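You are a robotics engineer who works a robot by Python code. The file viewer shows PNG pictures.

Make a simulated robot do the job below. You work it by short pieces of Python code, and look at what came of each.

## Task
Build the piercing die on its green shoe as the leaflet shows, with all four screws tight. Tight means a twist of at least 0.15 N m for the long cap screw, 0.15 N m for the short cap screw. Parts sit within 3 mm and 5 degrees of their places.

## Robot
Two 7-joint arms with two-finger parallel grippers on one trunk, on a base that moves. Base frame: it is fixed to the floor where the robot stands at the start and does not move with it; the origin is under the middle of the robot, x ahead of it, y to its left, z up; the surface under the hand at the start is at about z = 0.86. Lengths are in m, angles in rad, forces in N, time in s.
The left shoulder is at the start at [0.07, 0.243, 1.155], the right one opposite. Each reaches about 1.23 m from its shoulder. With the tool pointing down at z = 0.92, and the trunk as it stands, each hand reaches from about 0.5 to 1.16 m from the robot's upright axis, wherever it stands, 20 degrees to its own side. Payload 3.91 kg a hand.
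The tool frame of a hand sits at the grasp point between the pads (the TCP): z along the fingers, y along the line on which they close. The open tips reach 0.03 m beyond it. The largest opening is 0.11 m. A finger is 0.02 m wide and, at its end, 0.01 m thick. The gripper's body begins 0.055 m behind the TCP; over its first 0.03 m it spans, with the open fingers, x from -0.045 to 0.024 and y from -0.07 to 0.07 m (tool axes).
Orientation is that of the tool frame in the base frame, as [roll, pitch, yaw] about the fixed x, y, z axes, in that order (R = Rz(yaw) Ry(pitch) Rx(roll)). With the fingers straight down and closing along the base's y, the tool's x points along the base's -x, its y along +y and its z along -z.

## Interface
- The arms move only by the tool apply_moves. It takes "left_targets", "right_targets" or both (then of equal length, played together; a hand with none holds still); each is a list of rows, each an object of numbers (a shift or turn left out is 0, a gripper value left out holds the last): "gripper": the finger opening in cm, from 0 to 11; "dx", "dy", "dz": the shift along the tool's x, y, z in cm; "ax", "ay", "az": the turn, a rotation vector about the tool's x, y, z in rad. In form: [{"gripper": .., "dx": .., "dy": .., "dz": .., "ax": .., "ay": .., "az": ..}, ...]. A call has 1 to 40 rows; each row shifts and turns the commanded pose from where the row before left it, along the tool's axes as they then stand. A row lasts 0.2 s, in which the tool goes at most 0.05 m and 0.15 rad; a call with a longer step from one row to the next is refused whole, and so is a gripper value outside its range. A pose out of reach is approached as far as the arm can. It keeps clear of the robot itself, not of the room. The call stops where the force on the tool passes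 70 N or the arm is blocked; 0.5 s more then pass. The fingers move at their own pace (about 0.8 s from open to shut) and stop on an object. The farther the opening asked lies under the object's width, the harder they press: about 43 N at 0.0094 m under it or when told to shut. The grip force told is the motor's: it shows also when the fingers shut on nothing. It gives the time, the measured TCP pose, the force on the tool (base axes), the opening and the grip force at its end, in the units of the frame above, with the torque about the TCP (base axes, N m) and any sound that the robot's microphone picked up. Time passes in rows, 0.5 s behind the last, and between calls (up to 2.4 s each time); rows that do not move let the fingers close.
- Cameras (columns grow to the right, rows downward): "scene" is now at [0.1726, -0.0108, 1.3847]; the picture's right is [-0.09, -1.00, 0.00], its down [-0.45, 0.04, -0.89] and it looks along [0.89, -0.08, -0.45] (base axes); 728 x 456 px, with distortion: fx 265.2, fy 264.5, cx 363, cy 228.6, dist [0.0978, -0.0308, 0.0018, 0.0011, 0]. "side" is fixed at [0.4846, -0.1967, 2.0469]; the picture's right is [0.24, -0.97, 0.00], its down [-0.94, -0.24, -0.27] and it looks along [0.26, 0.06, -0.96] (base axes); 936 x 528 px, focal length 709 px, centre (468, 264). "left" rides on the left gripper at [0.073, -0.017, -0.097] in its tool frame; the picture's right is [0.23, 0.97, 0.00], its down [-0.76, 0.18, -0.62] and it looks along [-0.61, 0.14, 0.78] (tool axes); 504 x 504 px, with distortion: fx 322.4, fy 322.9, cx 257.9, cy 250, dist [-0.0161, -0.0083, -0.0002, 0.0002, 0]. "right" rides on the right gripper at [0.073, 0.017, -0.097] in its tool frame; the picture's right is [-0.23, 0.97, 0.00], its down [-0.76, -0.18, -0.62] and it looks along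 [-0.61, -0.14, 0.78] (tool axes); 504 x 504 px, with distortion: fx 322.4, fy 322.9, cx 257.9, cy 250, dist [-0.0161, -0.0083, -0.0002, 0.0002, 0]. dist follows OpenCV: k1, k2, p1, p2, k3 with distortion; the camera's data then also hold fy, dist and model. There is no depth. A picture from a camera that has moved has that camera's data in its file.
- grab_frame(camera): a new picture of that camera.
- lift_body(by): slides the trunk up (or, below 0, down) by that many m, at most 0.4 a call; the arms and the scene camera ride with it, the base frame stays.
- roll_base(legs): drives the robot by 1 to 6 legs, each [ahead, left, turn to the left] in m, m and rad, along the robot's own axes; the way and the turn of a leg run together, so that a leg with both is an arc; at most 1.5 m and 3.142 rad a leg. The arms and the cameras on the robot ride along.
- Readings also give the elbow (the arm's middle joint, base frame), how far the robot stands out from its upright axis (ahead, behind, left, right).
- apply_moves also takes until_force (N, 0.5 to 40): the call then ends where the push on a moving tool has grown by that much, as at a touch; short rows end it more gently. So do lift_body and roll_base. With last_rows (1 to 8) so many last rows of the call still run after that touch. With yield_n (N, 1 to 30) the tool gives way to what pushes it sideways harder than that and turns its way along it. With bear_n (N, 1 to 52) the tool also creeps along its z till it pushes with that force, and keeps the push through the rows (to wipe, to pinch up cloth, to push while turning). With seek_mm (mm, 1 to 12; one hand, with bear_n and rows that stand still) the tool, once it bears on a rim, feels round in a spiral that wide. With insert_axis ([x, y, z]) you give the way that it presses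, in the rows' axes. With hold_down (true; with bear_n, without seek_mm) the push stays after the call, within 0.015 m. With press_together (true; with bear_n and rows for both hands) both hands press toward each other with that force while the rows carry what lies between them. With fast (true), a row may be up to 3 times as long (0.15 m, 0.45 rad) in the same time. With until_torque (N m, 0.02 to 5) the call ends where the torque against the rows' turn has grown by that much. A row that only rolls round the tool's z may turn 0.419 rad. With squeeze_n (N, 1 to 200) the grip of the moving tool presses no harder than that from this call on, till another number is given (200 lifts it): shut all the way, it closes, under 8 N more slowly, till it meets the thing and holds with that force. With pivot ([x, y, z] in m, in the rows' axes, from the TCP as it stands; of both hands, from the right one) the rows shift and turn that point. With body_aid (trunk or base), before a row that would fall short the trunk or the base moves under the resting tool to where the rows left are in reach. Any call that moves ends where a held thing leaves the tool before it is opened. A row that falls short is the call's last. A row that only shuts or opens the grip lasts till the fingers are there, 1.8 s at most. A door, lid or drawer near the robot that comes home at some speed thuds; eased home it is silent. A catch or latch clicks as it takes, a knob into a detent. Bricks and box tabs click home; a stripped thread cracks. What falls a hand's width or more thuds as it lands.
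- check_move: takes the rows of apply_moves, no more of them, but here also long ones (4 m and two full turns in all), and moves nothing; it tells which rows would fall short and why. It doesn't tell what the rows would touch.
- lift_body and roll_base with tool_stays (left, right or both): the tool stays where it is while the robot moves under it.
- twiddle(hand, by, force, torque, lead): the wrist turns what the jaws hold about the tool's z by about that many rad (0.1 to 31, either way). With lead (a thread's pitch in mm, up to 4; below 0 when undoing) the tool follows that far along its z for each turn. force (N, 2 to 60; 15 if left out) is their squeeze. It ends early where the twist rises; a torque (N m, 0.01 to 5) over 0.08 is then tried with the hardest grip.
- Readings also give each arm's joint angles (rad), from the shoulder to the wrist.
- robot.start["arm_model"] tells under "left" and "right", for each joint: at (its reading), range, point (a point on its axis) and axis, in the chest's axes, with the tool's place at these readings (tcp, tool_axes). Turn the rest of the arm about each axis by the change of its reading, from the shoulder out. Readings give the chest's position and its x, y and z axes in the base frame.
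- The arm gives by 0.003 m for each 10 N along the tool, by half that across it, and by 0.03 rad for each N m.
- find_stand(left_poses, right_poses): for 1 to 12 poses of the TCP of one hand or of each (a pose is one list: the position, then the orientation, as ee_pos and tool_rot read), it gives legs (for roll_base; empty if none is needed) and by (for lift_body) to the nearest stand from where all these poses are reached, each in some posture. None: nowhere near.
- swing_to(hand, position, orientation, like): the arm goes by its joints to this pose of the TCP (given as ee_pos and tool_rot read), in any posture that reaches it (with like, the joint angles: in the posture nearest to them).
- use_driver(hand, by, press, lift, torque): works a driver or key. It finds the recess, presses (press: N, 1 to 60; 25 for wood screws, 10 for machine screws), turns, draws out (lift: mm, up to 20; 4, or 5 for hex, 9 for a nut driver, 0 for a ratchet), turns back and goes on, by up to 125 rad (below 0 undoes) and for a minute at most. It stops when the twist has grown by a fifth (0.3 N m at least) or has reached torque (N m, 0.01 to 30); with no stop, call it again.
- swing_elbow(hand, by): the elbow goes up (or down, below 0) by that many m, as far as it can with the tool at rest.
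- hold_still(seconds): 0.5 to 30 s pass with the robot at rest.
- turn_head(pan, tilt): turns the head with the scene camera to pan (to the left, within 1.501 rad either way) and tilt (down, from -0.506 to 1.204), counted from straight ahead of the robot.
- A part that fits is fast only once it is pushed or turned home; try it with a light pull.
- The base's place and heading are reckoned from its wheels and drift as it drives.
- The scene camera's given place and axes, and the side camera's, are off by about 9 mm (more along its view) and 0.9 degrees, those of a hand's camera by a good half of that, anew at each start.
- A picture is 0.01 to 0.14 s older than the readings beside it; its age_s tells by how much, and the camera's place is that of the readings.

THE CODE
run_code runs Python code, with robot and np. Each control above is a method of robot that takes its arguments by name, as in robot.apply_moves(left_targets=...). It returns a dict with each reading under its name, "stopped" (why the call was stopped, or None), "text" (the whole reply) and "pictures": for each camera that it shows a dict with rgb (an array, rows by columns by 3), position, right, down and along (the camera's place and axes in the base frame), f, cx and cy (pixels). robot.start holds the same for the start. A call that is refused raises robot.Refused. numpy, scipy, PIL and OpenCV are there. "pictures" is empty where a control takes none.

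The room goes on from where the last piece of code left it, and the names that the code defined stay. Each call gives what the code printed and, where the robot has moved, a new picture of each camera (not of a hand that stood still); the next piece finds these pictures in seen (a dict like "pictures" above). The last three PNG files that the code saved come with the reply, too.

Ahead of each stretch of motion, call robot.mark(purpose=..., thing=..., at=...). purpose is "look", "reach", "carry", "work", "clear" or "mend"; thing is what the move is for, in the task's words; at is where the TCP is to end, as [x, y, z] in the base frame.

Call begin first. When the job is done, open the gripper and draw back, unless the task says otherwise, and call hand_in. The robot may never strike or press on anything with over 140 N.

Request:
begin()

```text
The code runs in /workdir/runs/start0.
t: 0.0
left_ee_pos: [0.6799, 0.2847, 1.1873]
left_tool_rot: [3.139, 0.0, -3.141]
left_contact_force: [0.2, -0.4, 0.3]
left_moment: [0.01, -0.01, 0.02]
left_gripper_width: 0.1102
left_grip_force: 0.0
left_joint angles: [1.543, 0.935, -1.073, 1.957, -1.403, 2.012, -2.087]
left_elbow: [0.4188, 0.6576, 1.1645]
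right_ee_pos: [0.6912, -0.4211, 1.1357]
right_tool_rot: [3.14, 0.0, -3.141]
right_contact_force: [-0.6, 1.4, -0.4]
right_moment: [0.0, 0.01, -0.02]
right_gripper_width: 0.11
right_grip_force: 0.1
right_joint angles: [-0.475, 2.22, 0.48, 1.918, 2.084, -1.304, 0.585]
right_elbow: [0.2559, -0.6628, 1.4426]
trunk travel left (down, up): [-0.6, 0.34]
robot x, y, heading: [0.0004, -0.0013, 0.002]
stands out: [0.752, 0.27, 0.753, 0.764]
chest position: [0.0095, -0.0009, 1.1531]
chest axes: [[1.0, 0.0, -0.0083], [0.0, 1.0, 0.0005], [0.0083, -0.0005, 1.0]]
head pan, tilt: [-0.091, 0.457]
at 0 s; pictures: scene, right, left, side
```

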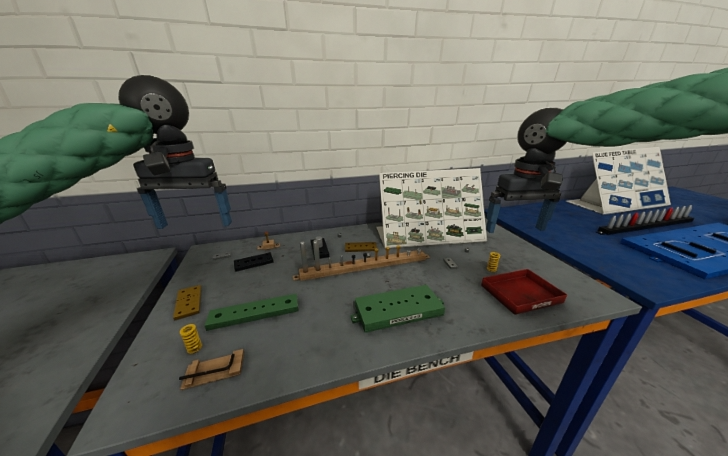

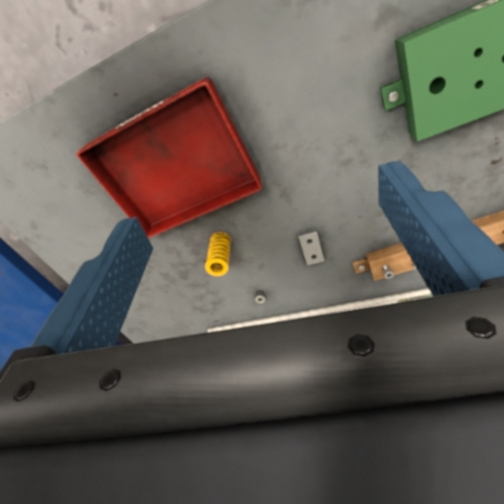

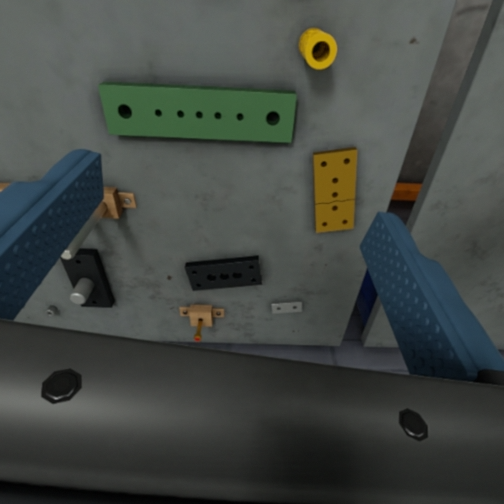

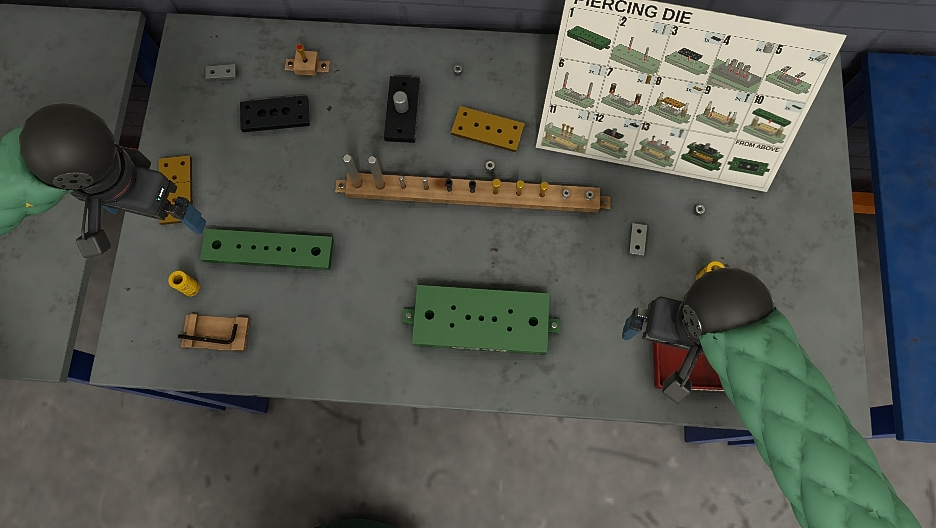

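```python
import numpy as np, cv2, os
from PIL import Image
print(robot.start.keys())
P0=robot.start['pictures']
for k,v in P0.items():
    print(k,{a:(b if a!='rgb' else b.shape) for a,b in v.items()})
    Image.fromarray(v['rgb']).save(f'/workdir/runs/start0/p0_{k}.png')
print(robot.start['arm_model'])
def crop(img,x0,y0,x1,y1,s,name):
    im=Image.fromarray(img).crop((x0,y0,x1,y1)).resize((int((x1-x0)*s),int((y1-y0)*s)),Image.LANCZOS); im.save(name); return im
crop(P0['side']['rgb'],525,0,860,200,4.5,'leaf.png')
crop(P0['side']['rgb'],150,20,560,240,3.6,'a.png')
print(os.getcwd(), os.listdir('.'))
```

```text
dict_keys(['stopped', 'text', 't', 'left_ee_pos', 'left_tool_rot', 'left_contact_force', 'left_moment', 'left_gripper_width', 'left_grip_force', 'left_joint angles', 'left_elbow', 'right_ee_pos', 'right_tool_rot', 'right_contact_force', 'right_moment', 'right_gripper_width', 'right_grip_force', 'right_joint angles', 'right_elbow', 'trunk travel left (down, up)', 'robot x, y, heading', 'stands out', 'chest position', 'chest axes', 'head pan, tilt', 'pictures', 'arm_model'])
scene {'position': array([ 0.1726, -0.0108,  1.3847]), 'right': array([-9.060e-02, -9.959e-01,  3.000e-04]), 'down': array([-0.4473,  0.0404, -0.8935]), 'along': array([ 0.8898, -0.0811, -0.4492]), 'f': 265.2, 'cx': 363.0, 'cy': 228.6, 'fy': 264.5, 'dist': array([ 0.0978, -0.0308,  0.0018,  0.0011,  0.    ]), 'model': 'radial', 'age_s': 0.041, 'rgb': (456, 728, 3)}
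right {'position': array([ 0.6174, -0.4035,  1.2338]), 'right': array([0.2273, 0.9738, 0.0013]), 'down': array([ 0.7622, -0.1787,  0.6222]), 'along': array([ 0.6061, -0.1404, -0.7828]), 'f': 322.4, 'cx': 257.9, 'cy': 250.0, 'fy': 322.9, 'dist': array([-0.0161, -0.0083, -0.0002,  0.0002,  0.    ]), 'model': 'radial', 'age_s': 0.038, 'rgb': (504, 504, 3)}
left {'position': array([0.6083, 0.2677, 1.2827]), 'right': array([-2.271e-01,  9.738e-01,  5.000e-04]), 'down': array([0.7622, 0.1774, 0.6225]), 'along': array([ 0.6061,  0.1418, -0.7826]), 'f': 322.4, 'cx': 257.9, 'cy': 250.0, 'fy': 322.9, 'dist': array([-0.0161, -0.0083, -0.0002,  0.0002,  0.    ]), 'model': 'radial', 'age_s': 0.03, 'rgb': (504, 504, 3)}
side {'position': array([ 0.4846, -0.1967,  2.0469]), 'right': array([ 0.2438, -0.9698,  0.    ]), 'down': array([-0.935 , -0.2351, -0.2655]), 'along': array([ 0.2575,  0.0647, -0.9641]), 'f': 709.1, 'cx': 468.0, 'cy': 264.0, 'age_s': 0.037, 'rgb': (528, 936, 3)}
{'left': {'at': [1.5427, 0.93515, -1.07338, 1.95704, -1.40342, 2.01149, -2.08741], 'range': [[-1.15192, 2.96706], [-0.40143, 2.56563], [-2.56563, 2.56563], [0.03491, 2.51327], [-2.86234, 2.86234], [-2.00713, 2.00713], [-3.00197, 3.00197]], 'point': [[0.0604, 0.1564, 0.0012], [0.0604, 0.243, 0.0011], [0.1567, 0.3736, -0.0008], [0.408, 0.6589, 0.0118], [0.5087, 0.5536, 0.0871], [0.6581, 0.2867, 0.2344], [0.6589, 0.2867, 0.1794]], 'axis': [[0.0, -1.0, 0.0005], [0.0198, 0.0005, 0.9998], [-0.5936, -0.8047, 0.0121], [0.3665, -0.2837, -0.8861], [-0.4401, 0.7863, -0.4337], [0.8694, 0.494, 0.0135], [-0.0157, 0.0002, 0.9999]], 'slides': [False, False, False, False, False, False, False], 'tcp': [0.6611, 0.2867, 0.0444], 'tool_axes': [[-0.9999, -0.0001, -0.0157], [-0.0001, 1.0, -0.0002], [0.0157, -0.0002, -0.9999]]}, 'right':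 {'at': [-0.47543, 2.21954, 0.47979, 1.91777, 2.08462, -1.30463, 0.58486], 'range': [[-1.15192, 2.96706], [-0.40143, 2.56563], [-2.56563, 2.56563], [0.03491, 2.51327], [-2.86234, 2.86234], [-2.00713, 2.00713], [-3.00197, 3.00197]], 'point': [[0.0604, -0.1553, 0.0013], [0.0604, -0.242, 0.0014], [0.1045, -0.3712, 0.0889], [0.2431, -0.6624, 0.2907], [0.3937, -0.6015, 0.2686], [0.668, -0.4205, 0.1836], [0.6689, -0.4205, 0.1286]], 'axis': [[0.0, -1.0, 0.0005], [-0.8929, 0.0002, 0.4503], [0.2721, -0.7966, 0.5399], [-0.0939, 0.5364, 0.8387], [0.8081, 0.5332, -0.2505], [0.5526, -0.8334, 0.0088], [0.0158, -0.0001, -0.9999]], 'slides': [False, False, False, False, False, False, False], 'tcp': [0.671, -0.4206, -0.0064], 'tool_axes': [[-0.9999, -0.0007, -0.0158], [-0.0007, 1.0, -0.0001], [0.0158, -0.0001, -0.9999]]}}
/workdir/runs/start0 ['p0_left.png', 'p0_scene.png', 'now.json', '.link', 'leaf.png', '.new', 'a.png', '.mark', '.shown', 'p0_side.png', 'printed.txt', 'p0_right.png', 'pics']
at 0 s; pictures: p0_side.png, leaf.png, a.png
```

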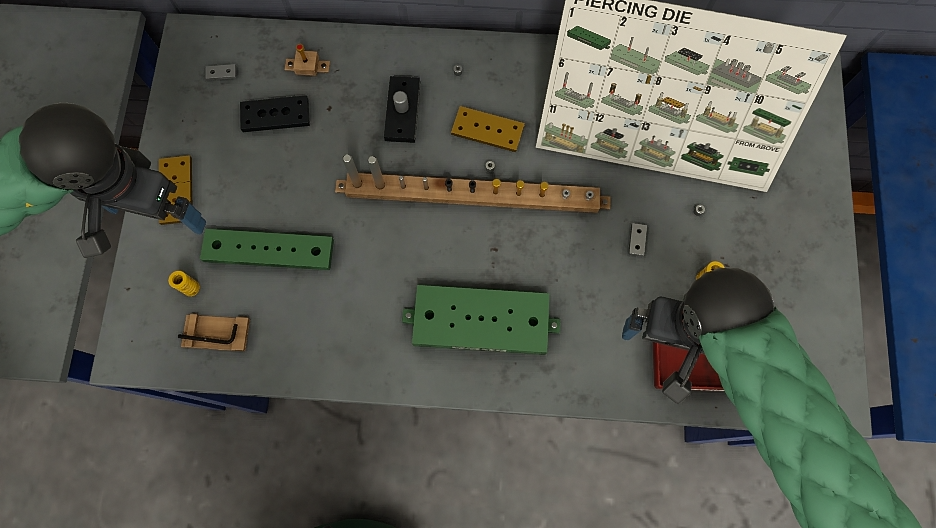

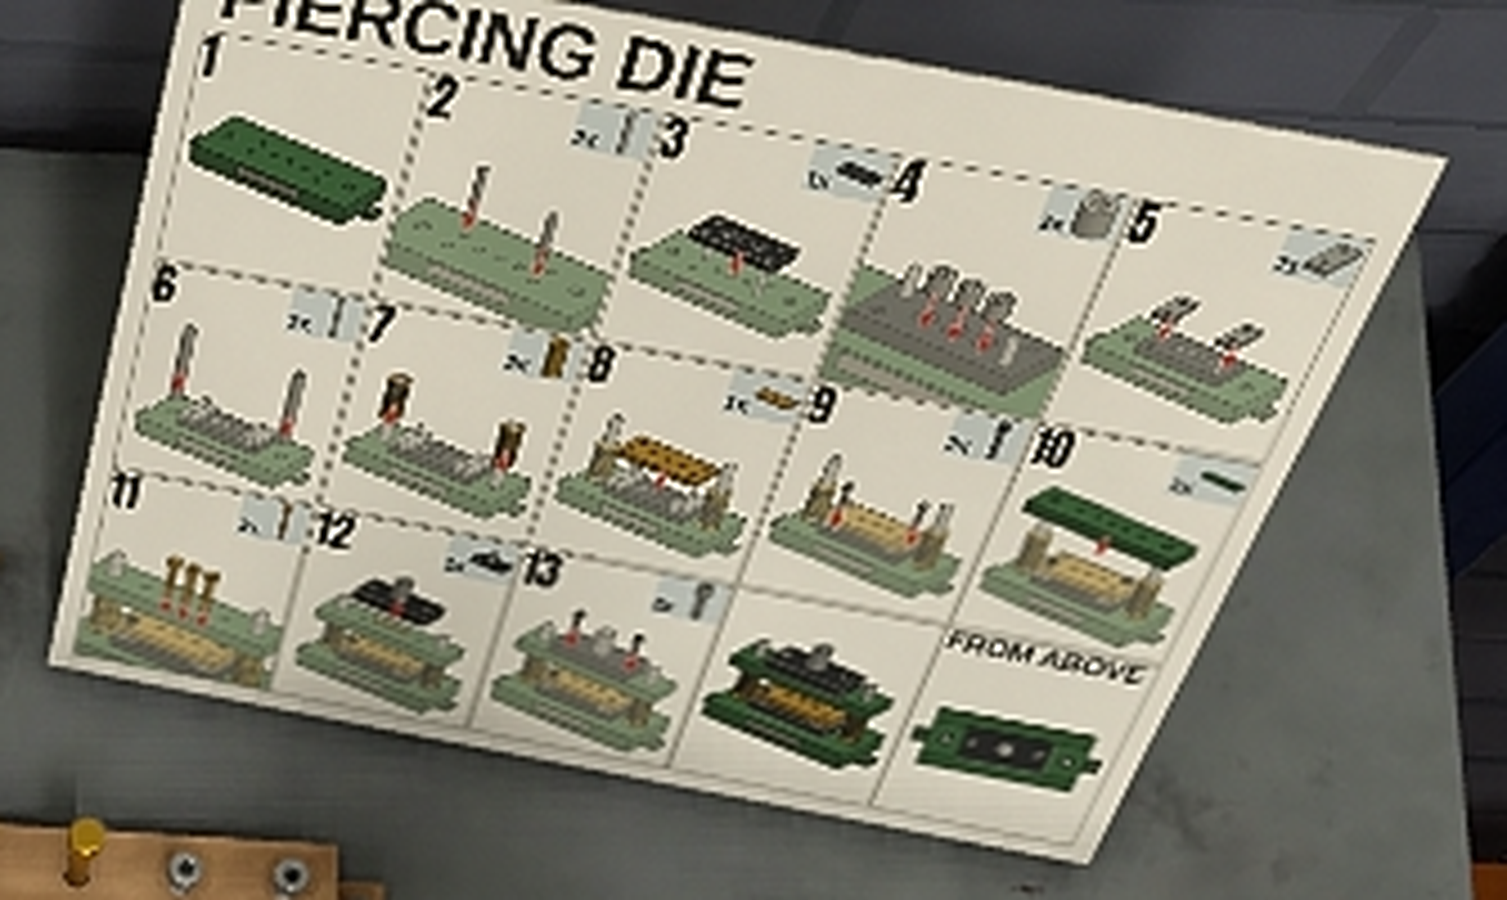

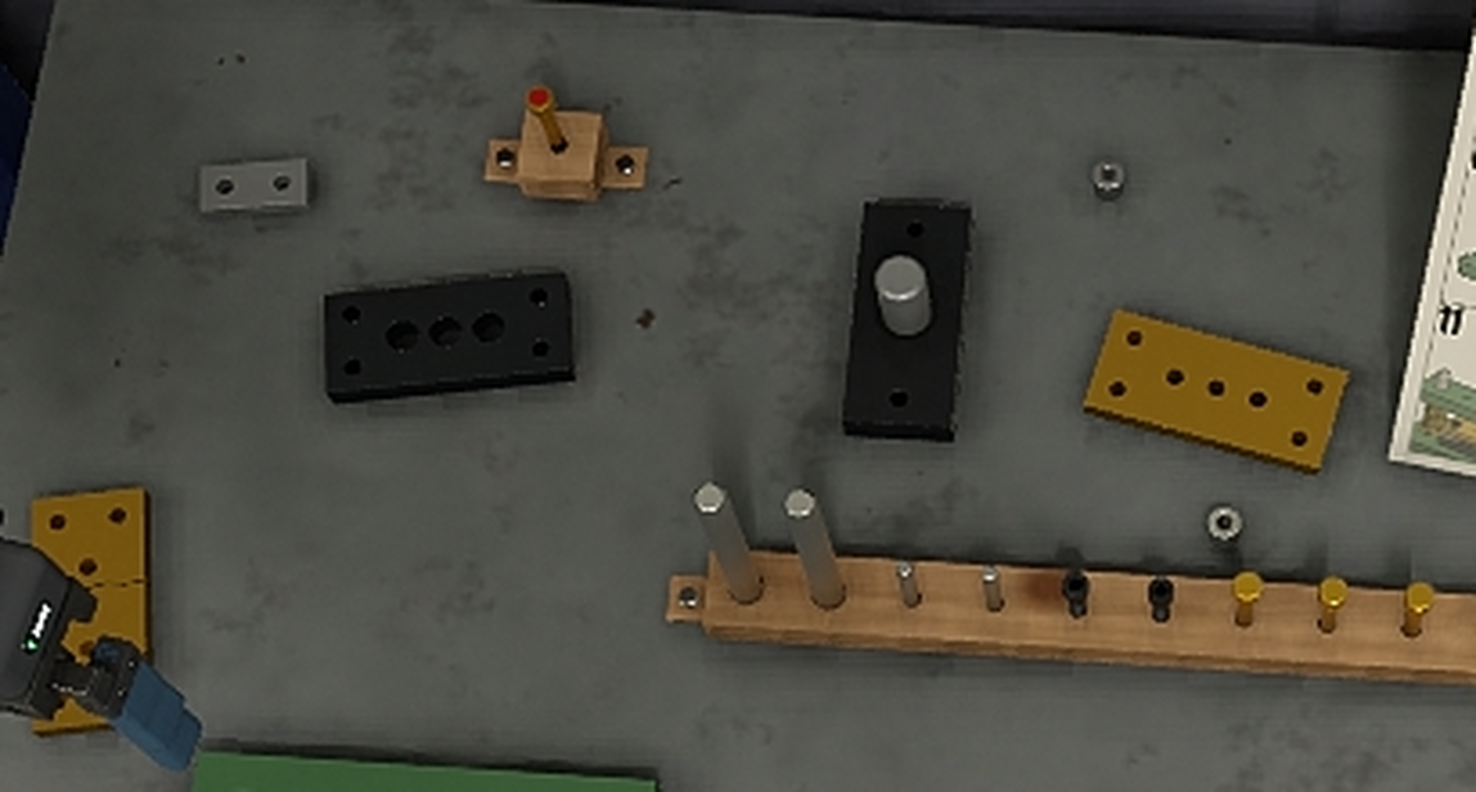

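```python
def avg(cam,n=6):
    ims=[]
    for i in range(n):
        r=robot.grab_frame(camera=cam)
        p=r['pictures'][cam]; ims.append(p['rgb'].astype(np.float32))
    p=dict(p); p['rgb']=np.clip(np.mean(ims,0)+.5,0,255).astype(np.uint8); return p
S0=avg('side',8); C0=avg('scene',8)
def crop(img,x0,y0,x1,y1,s,name,gam=1.0):
    a=img
    if gam!=1.0: a=(255*(img/255.)**gam).astype(np.uint8)
    im=Image.fromarray(a).crop((x0,y0,x1,y1)).resize((int((x1-x0)*s),int((y1-y0)*s)),Image.BICUBIC); im.save(name); return im
crop(S0['rgb'],390,140,750,380,4,'b.png',0.8)
crop(S0['rgb'],140,140,400,380,5,'c.png',0.8)
crop(C0['rgb'],160,150,580,400,3.6,'d.png',0.8)
```

```text
at 0 s; pictures: b.png, c.png, d.png
```

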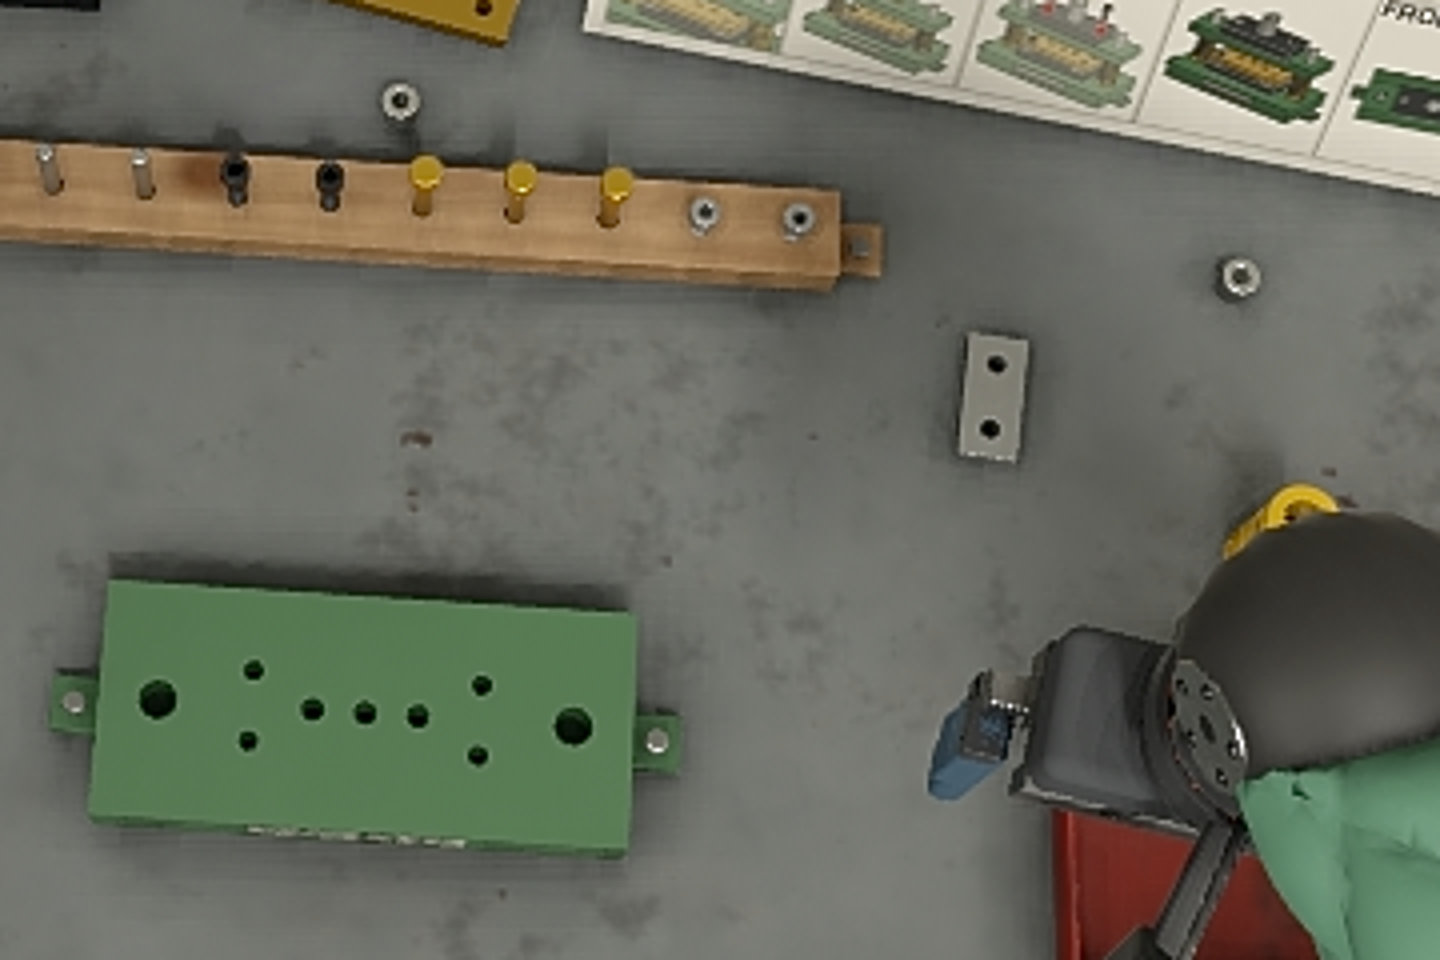

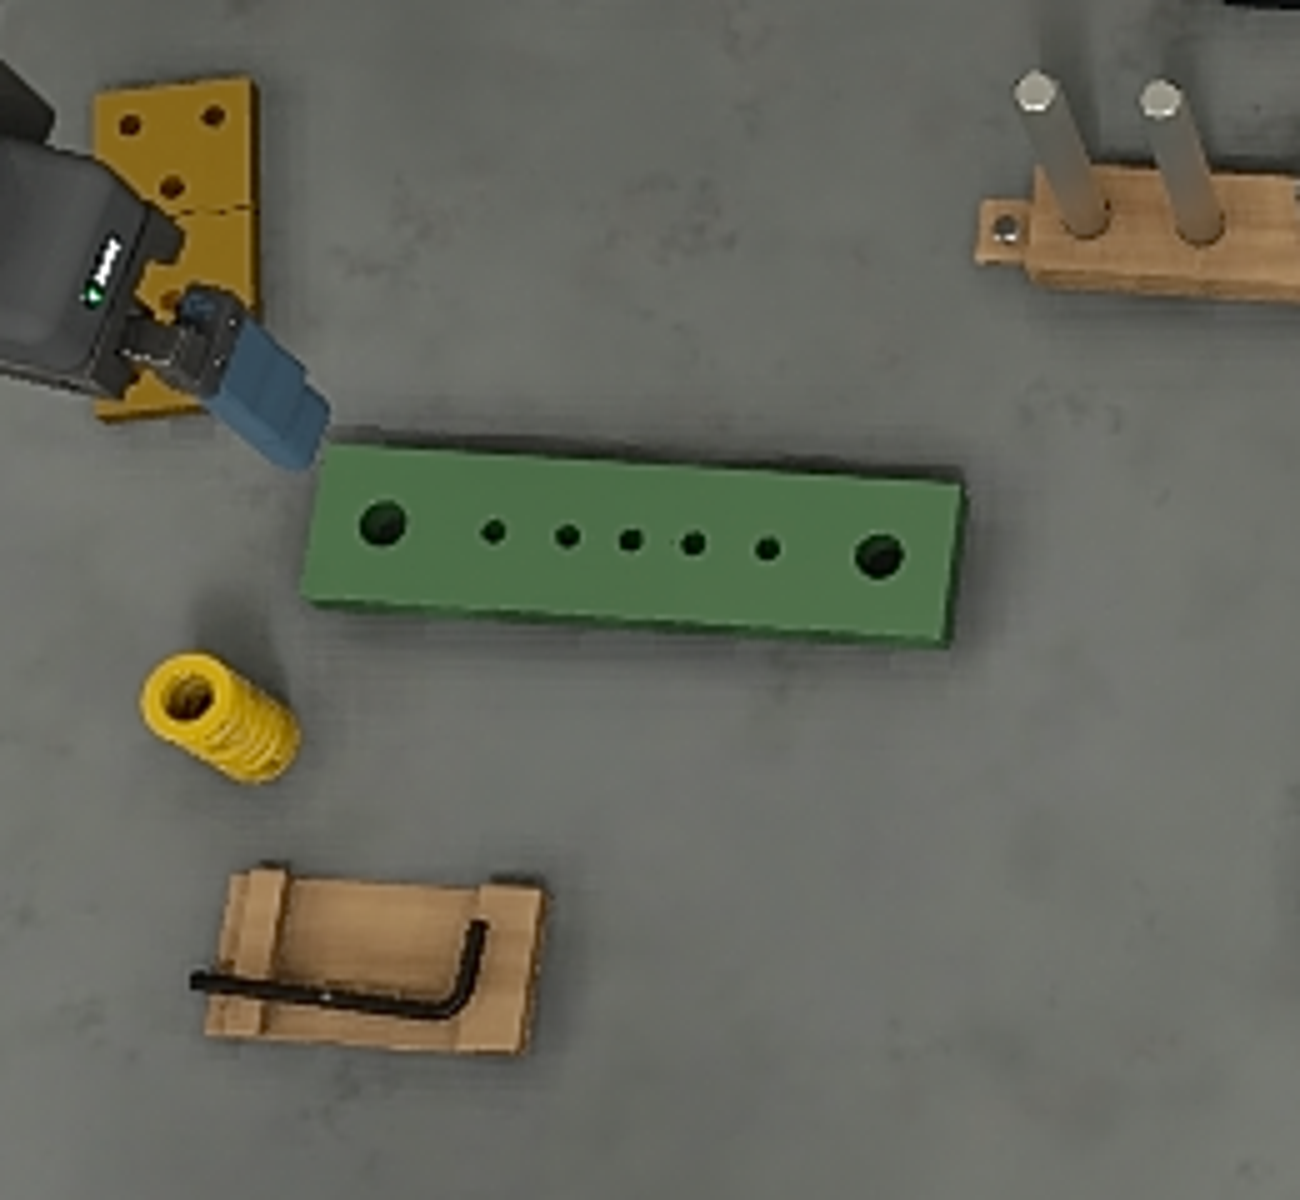

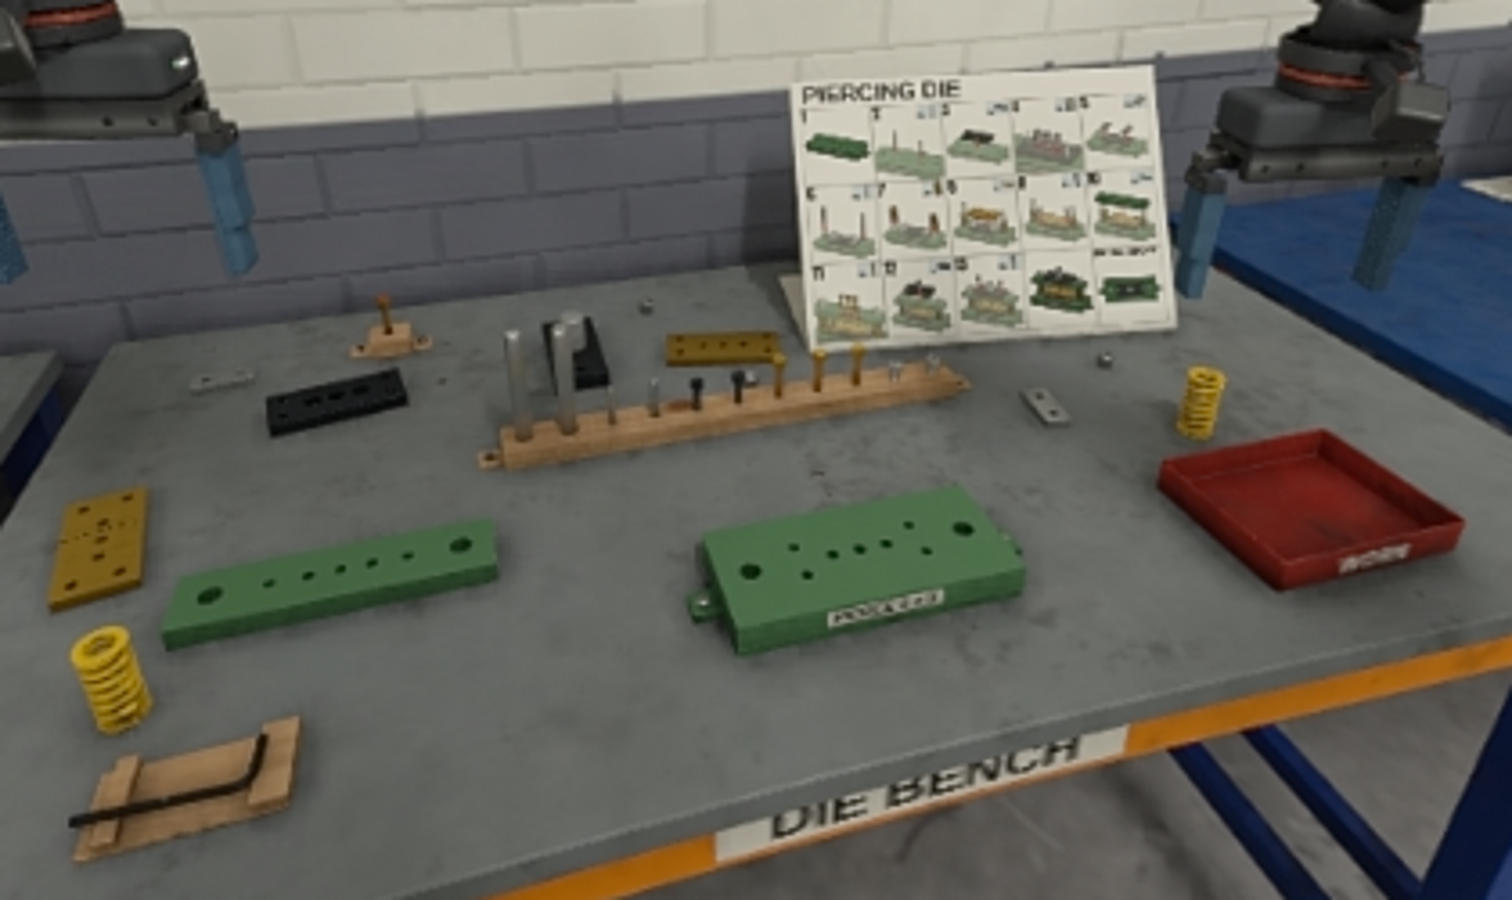

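```python
S0=avg('side',24)
src=np.float32([[569.5,7],[831,53],[763.5,188],[541.5,146]])
W,H=1750,1100
dst=np.float32([[0,0],[W,0],[W,H],[0,H]])
M=cv2.getPerspectiveTransform(src,dst)
L=cv2.warpPerspective(S0['rgb'],M,(W,H),flags=cv2.INTER_CUBIC)
Image.fromarray(L).save('leaf.png')
crop(S0['rgb'],600,20,740,100,11,'a.png')
crop(S0['rgb'],640,70,800,150,10,'b.png')
```

```text
at 0 s; pictures: leaf.png, a.png, b.png
```

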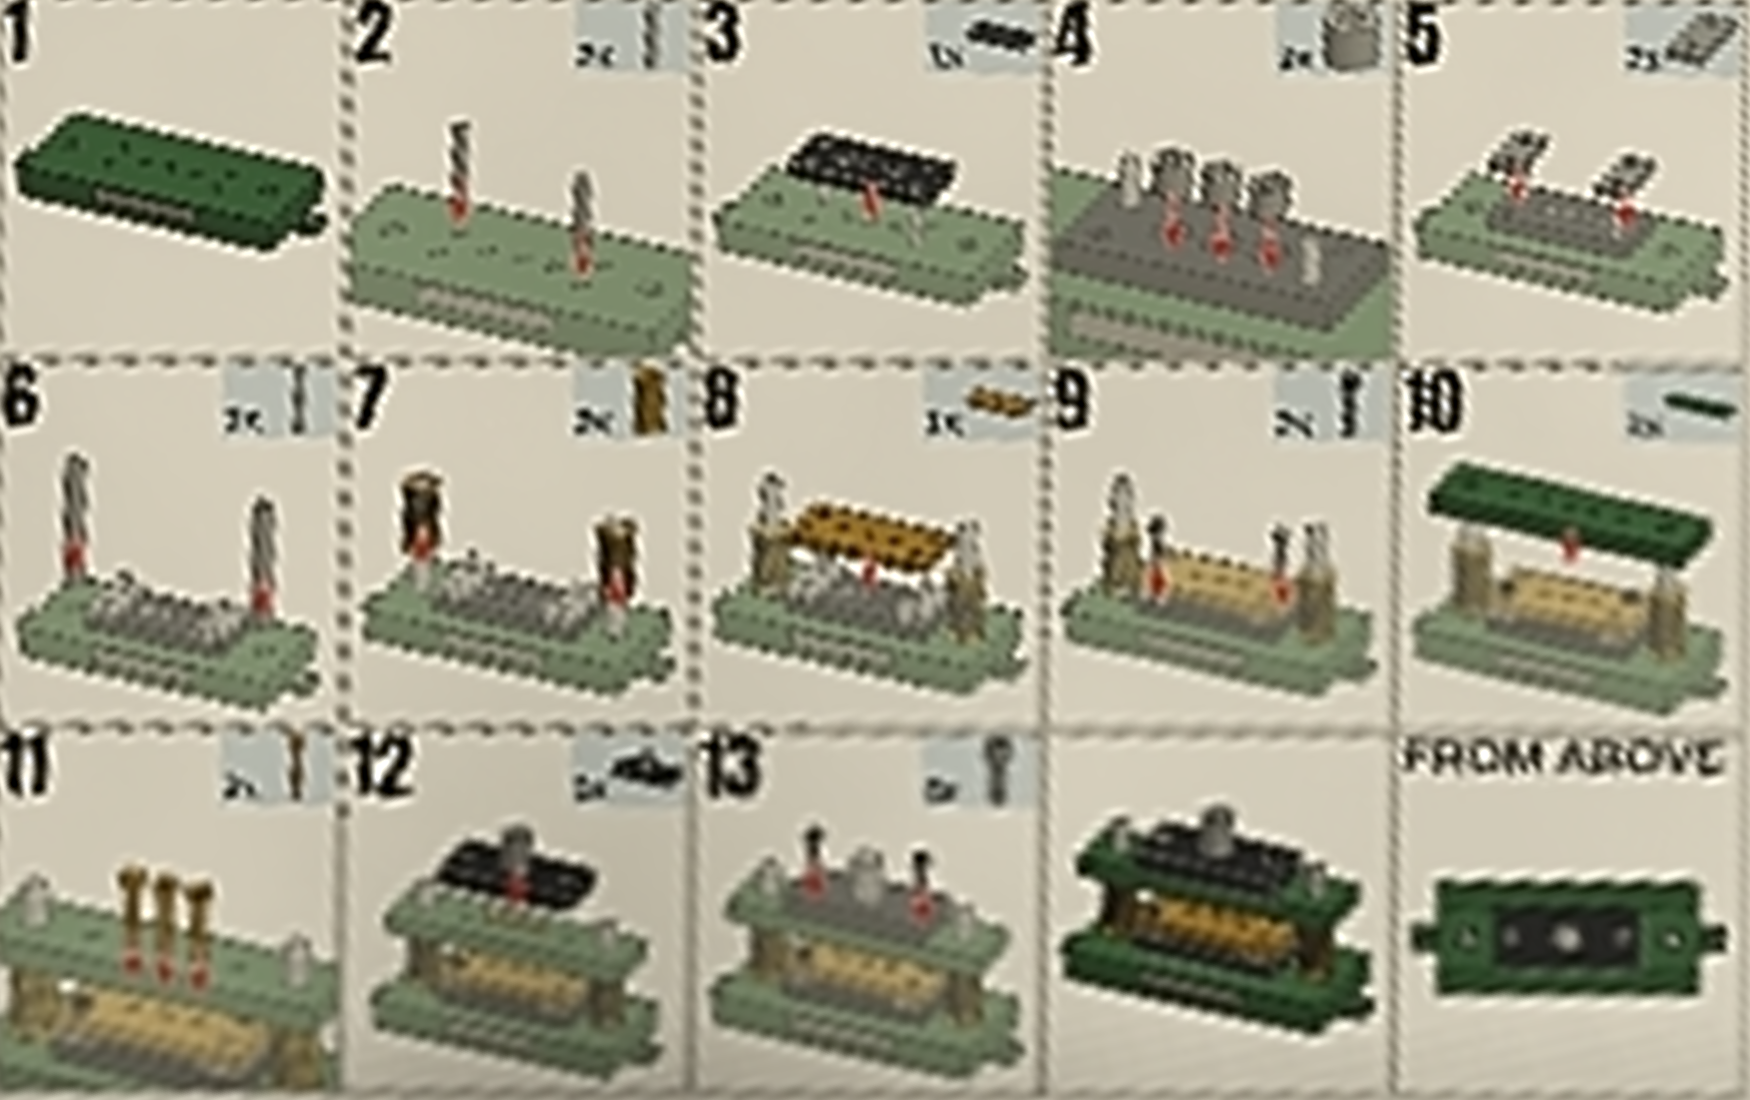

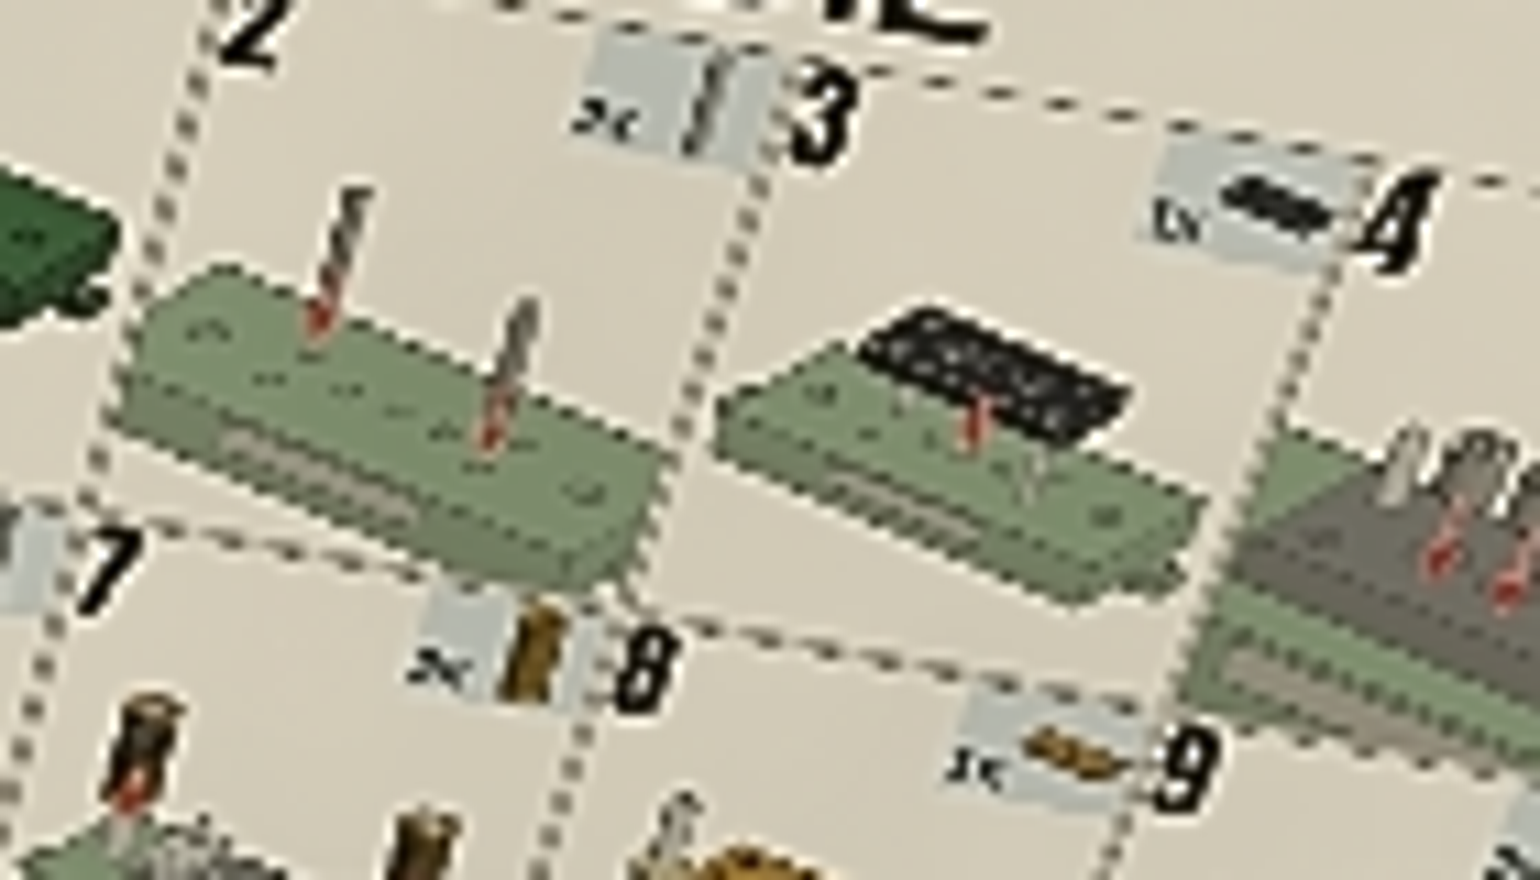

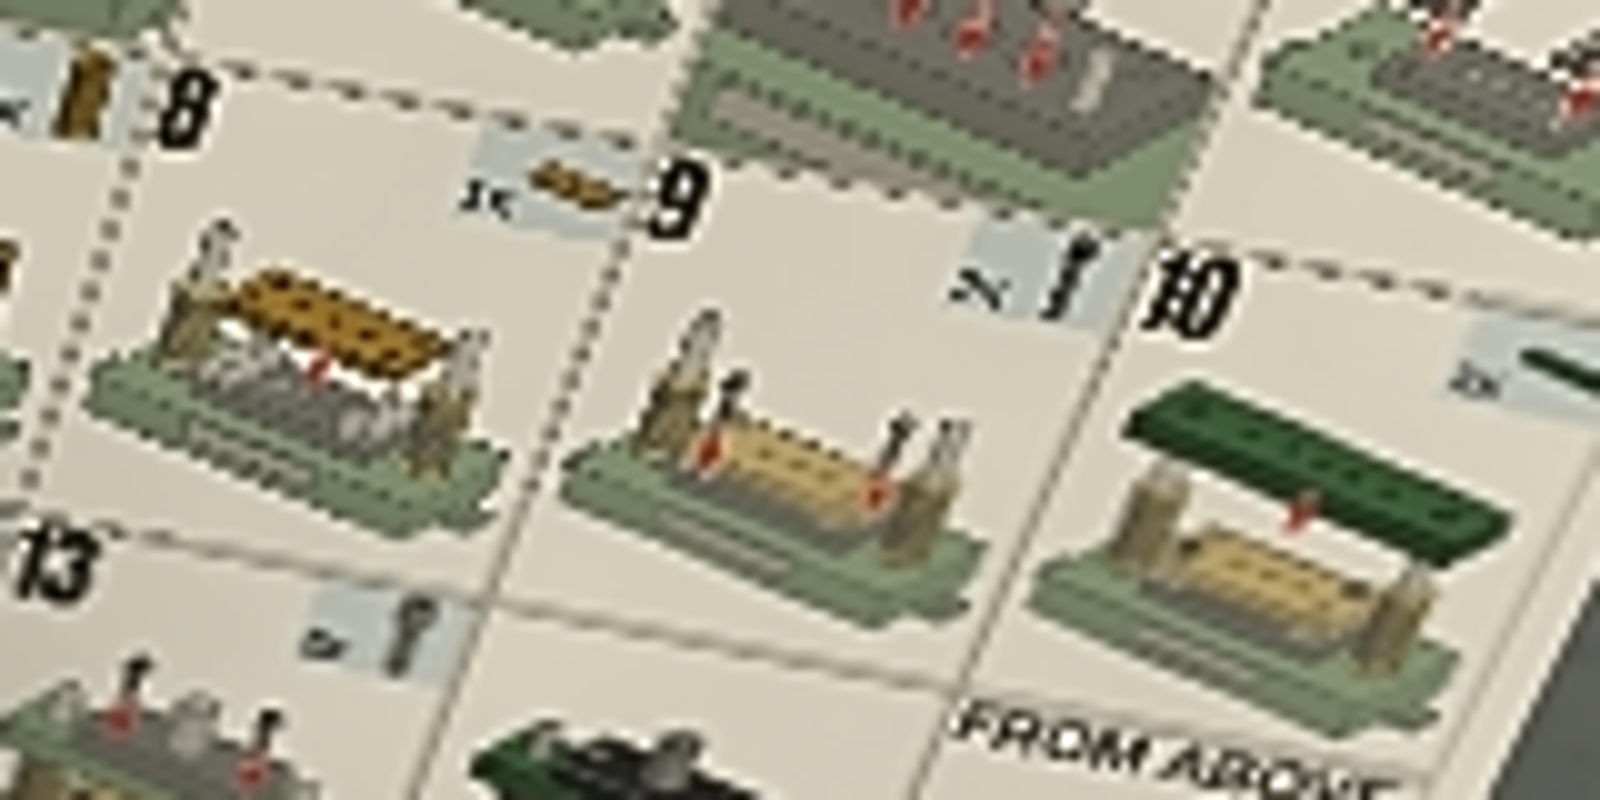

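```python
from scipy.spatial.transform import Rotation as Rot
from scipy.optimize import least_squares
np.set_printoptions(precision=4,suppress=True,linewidth=160)
st=robot.start
for k in ['left_ee_pos','left_tool_rot','right_ee_pos','right_tool_rot']: print(k,repr(list(st[k])))
r=robot.grab_frame(camera='left'); print({k:v for k,v in r.items() if k!='pictures'})
print({k:v for k,v in r['pictures']['left'].items() if k!='rgb'})
L0=avg('left',8); R0=avg('right',8)
crop(L0['rgb'],0,0,504,380,3,'a.png',0.8)
crop(R0['rgb'],0,0,504,380,3,'b.png',0.8)
print(open('now.json').read()[:1500]); print([m for m in dir(robot) if not m.startswith('_')])
```

```text
left_ee_pos [0.6799, 0.2847, 1.1873]
left_tool_rot [3.139, 0.0, -3.141]
right_ee_pos [0.6912, -0.4211, 1.1357]
right_tool_rot [3.14, 0.0, -3.141]
{'stopped': None, 'text': 'taken', 'taken': ''}
{'position': array([0.6083, 0.2677, 1.2827]), 'right': array([-0.2271,  0.9738,  0.0005]), 'down': array([0.7622, 0.1774, 0.6225]), 'along': array([ 0.6061,  0.1418, -0.7826]), 'f': 322.4, 'cx': 257.9, 'cy': 250.0, 'fy': 322.9, 'dist': array([-0.0161, -0.0083, -0.0002,  0.0002,  0.    ]), 'model': 'radial', 'age_s': 0.03}
{"scene": "pics/001_scene", "right": "pics/001_right", "left": "pics/001_left", "side": "pics/001_side"}
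['Refused', 'start']
at 0 s; pictures: a.png, b.png
```

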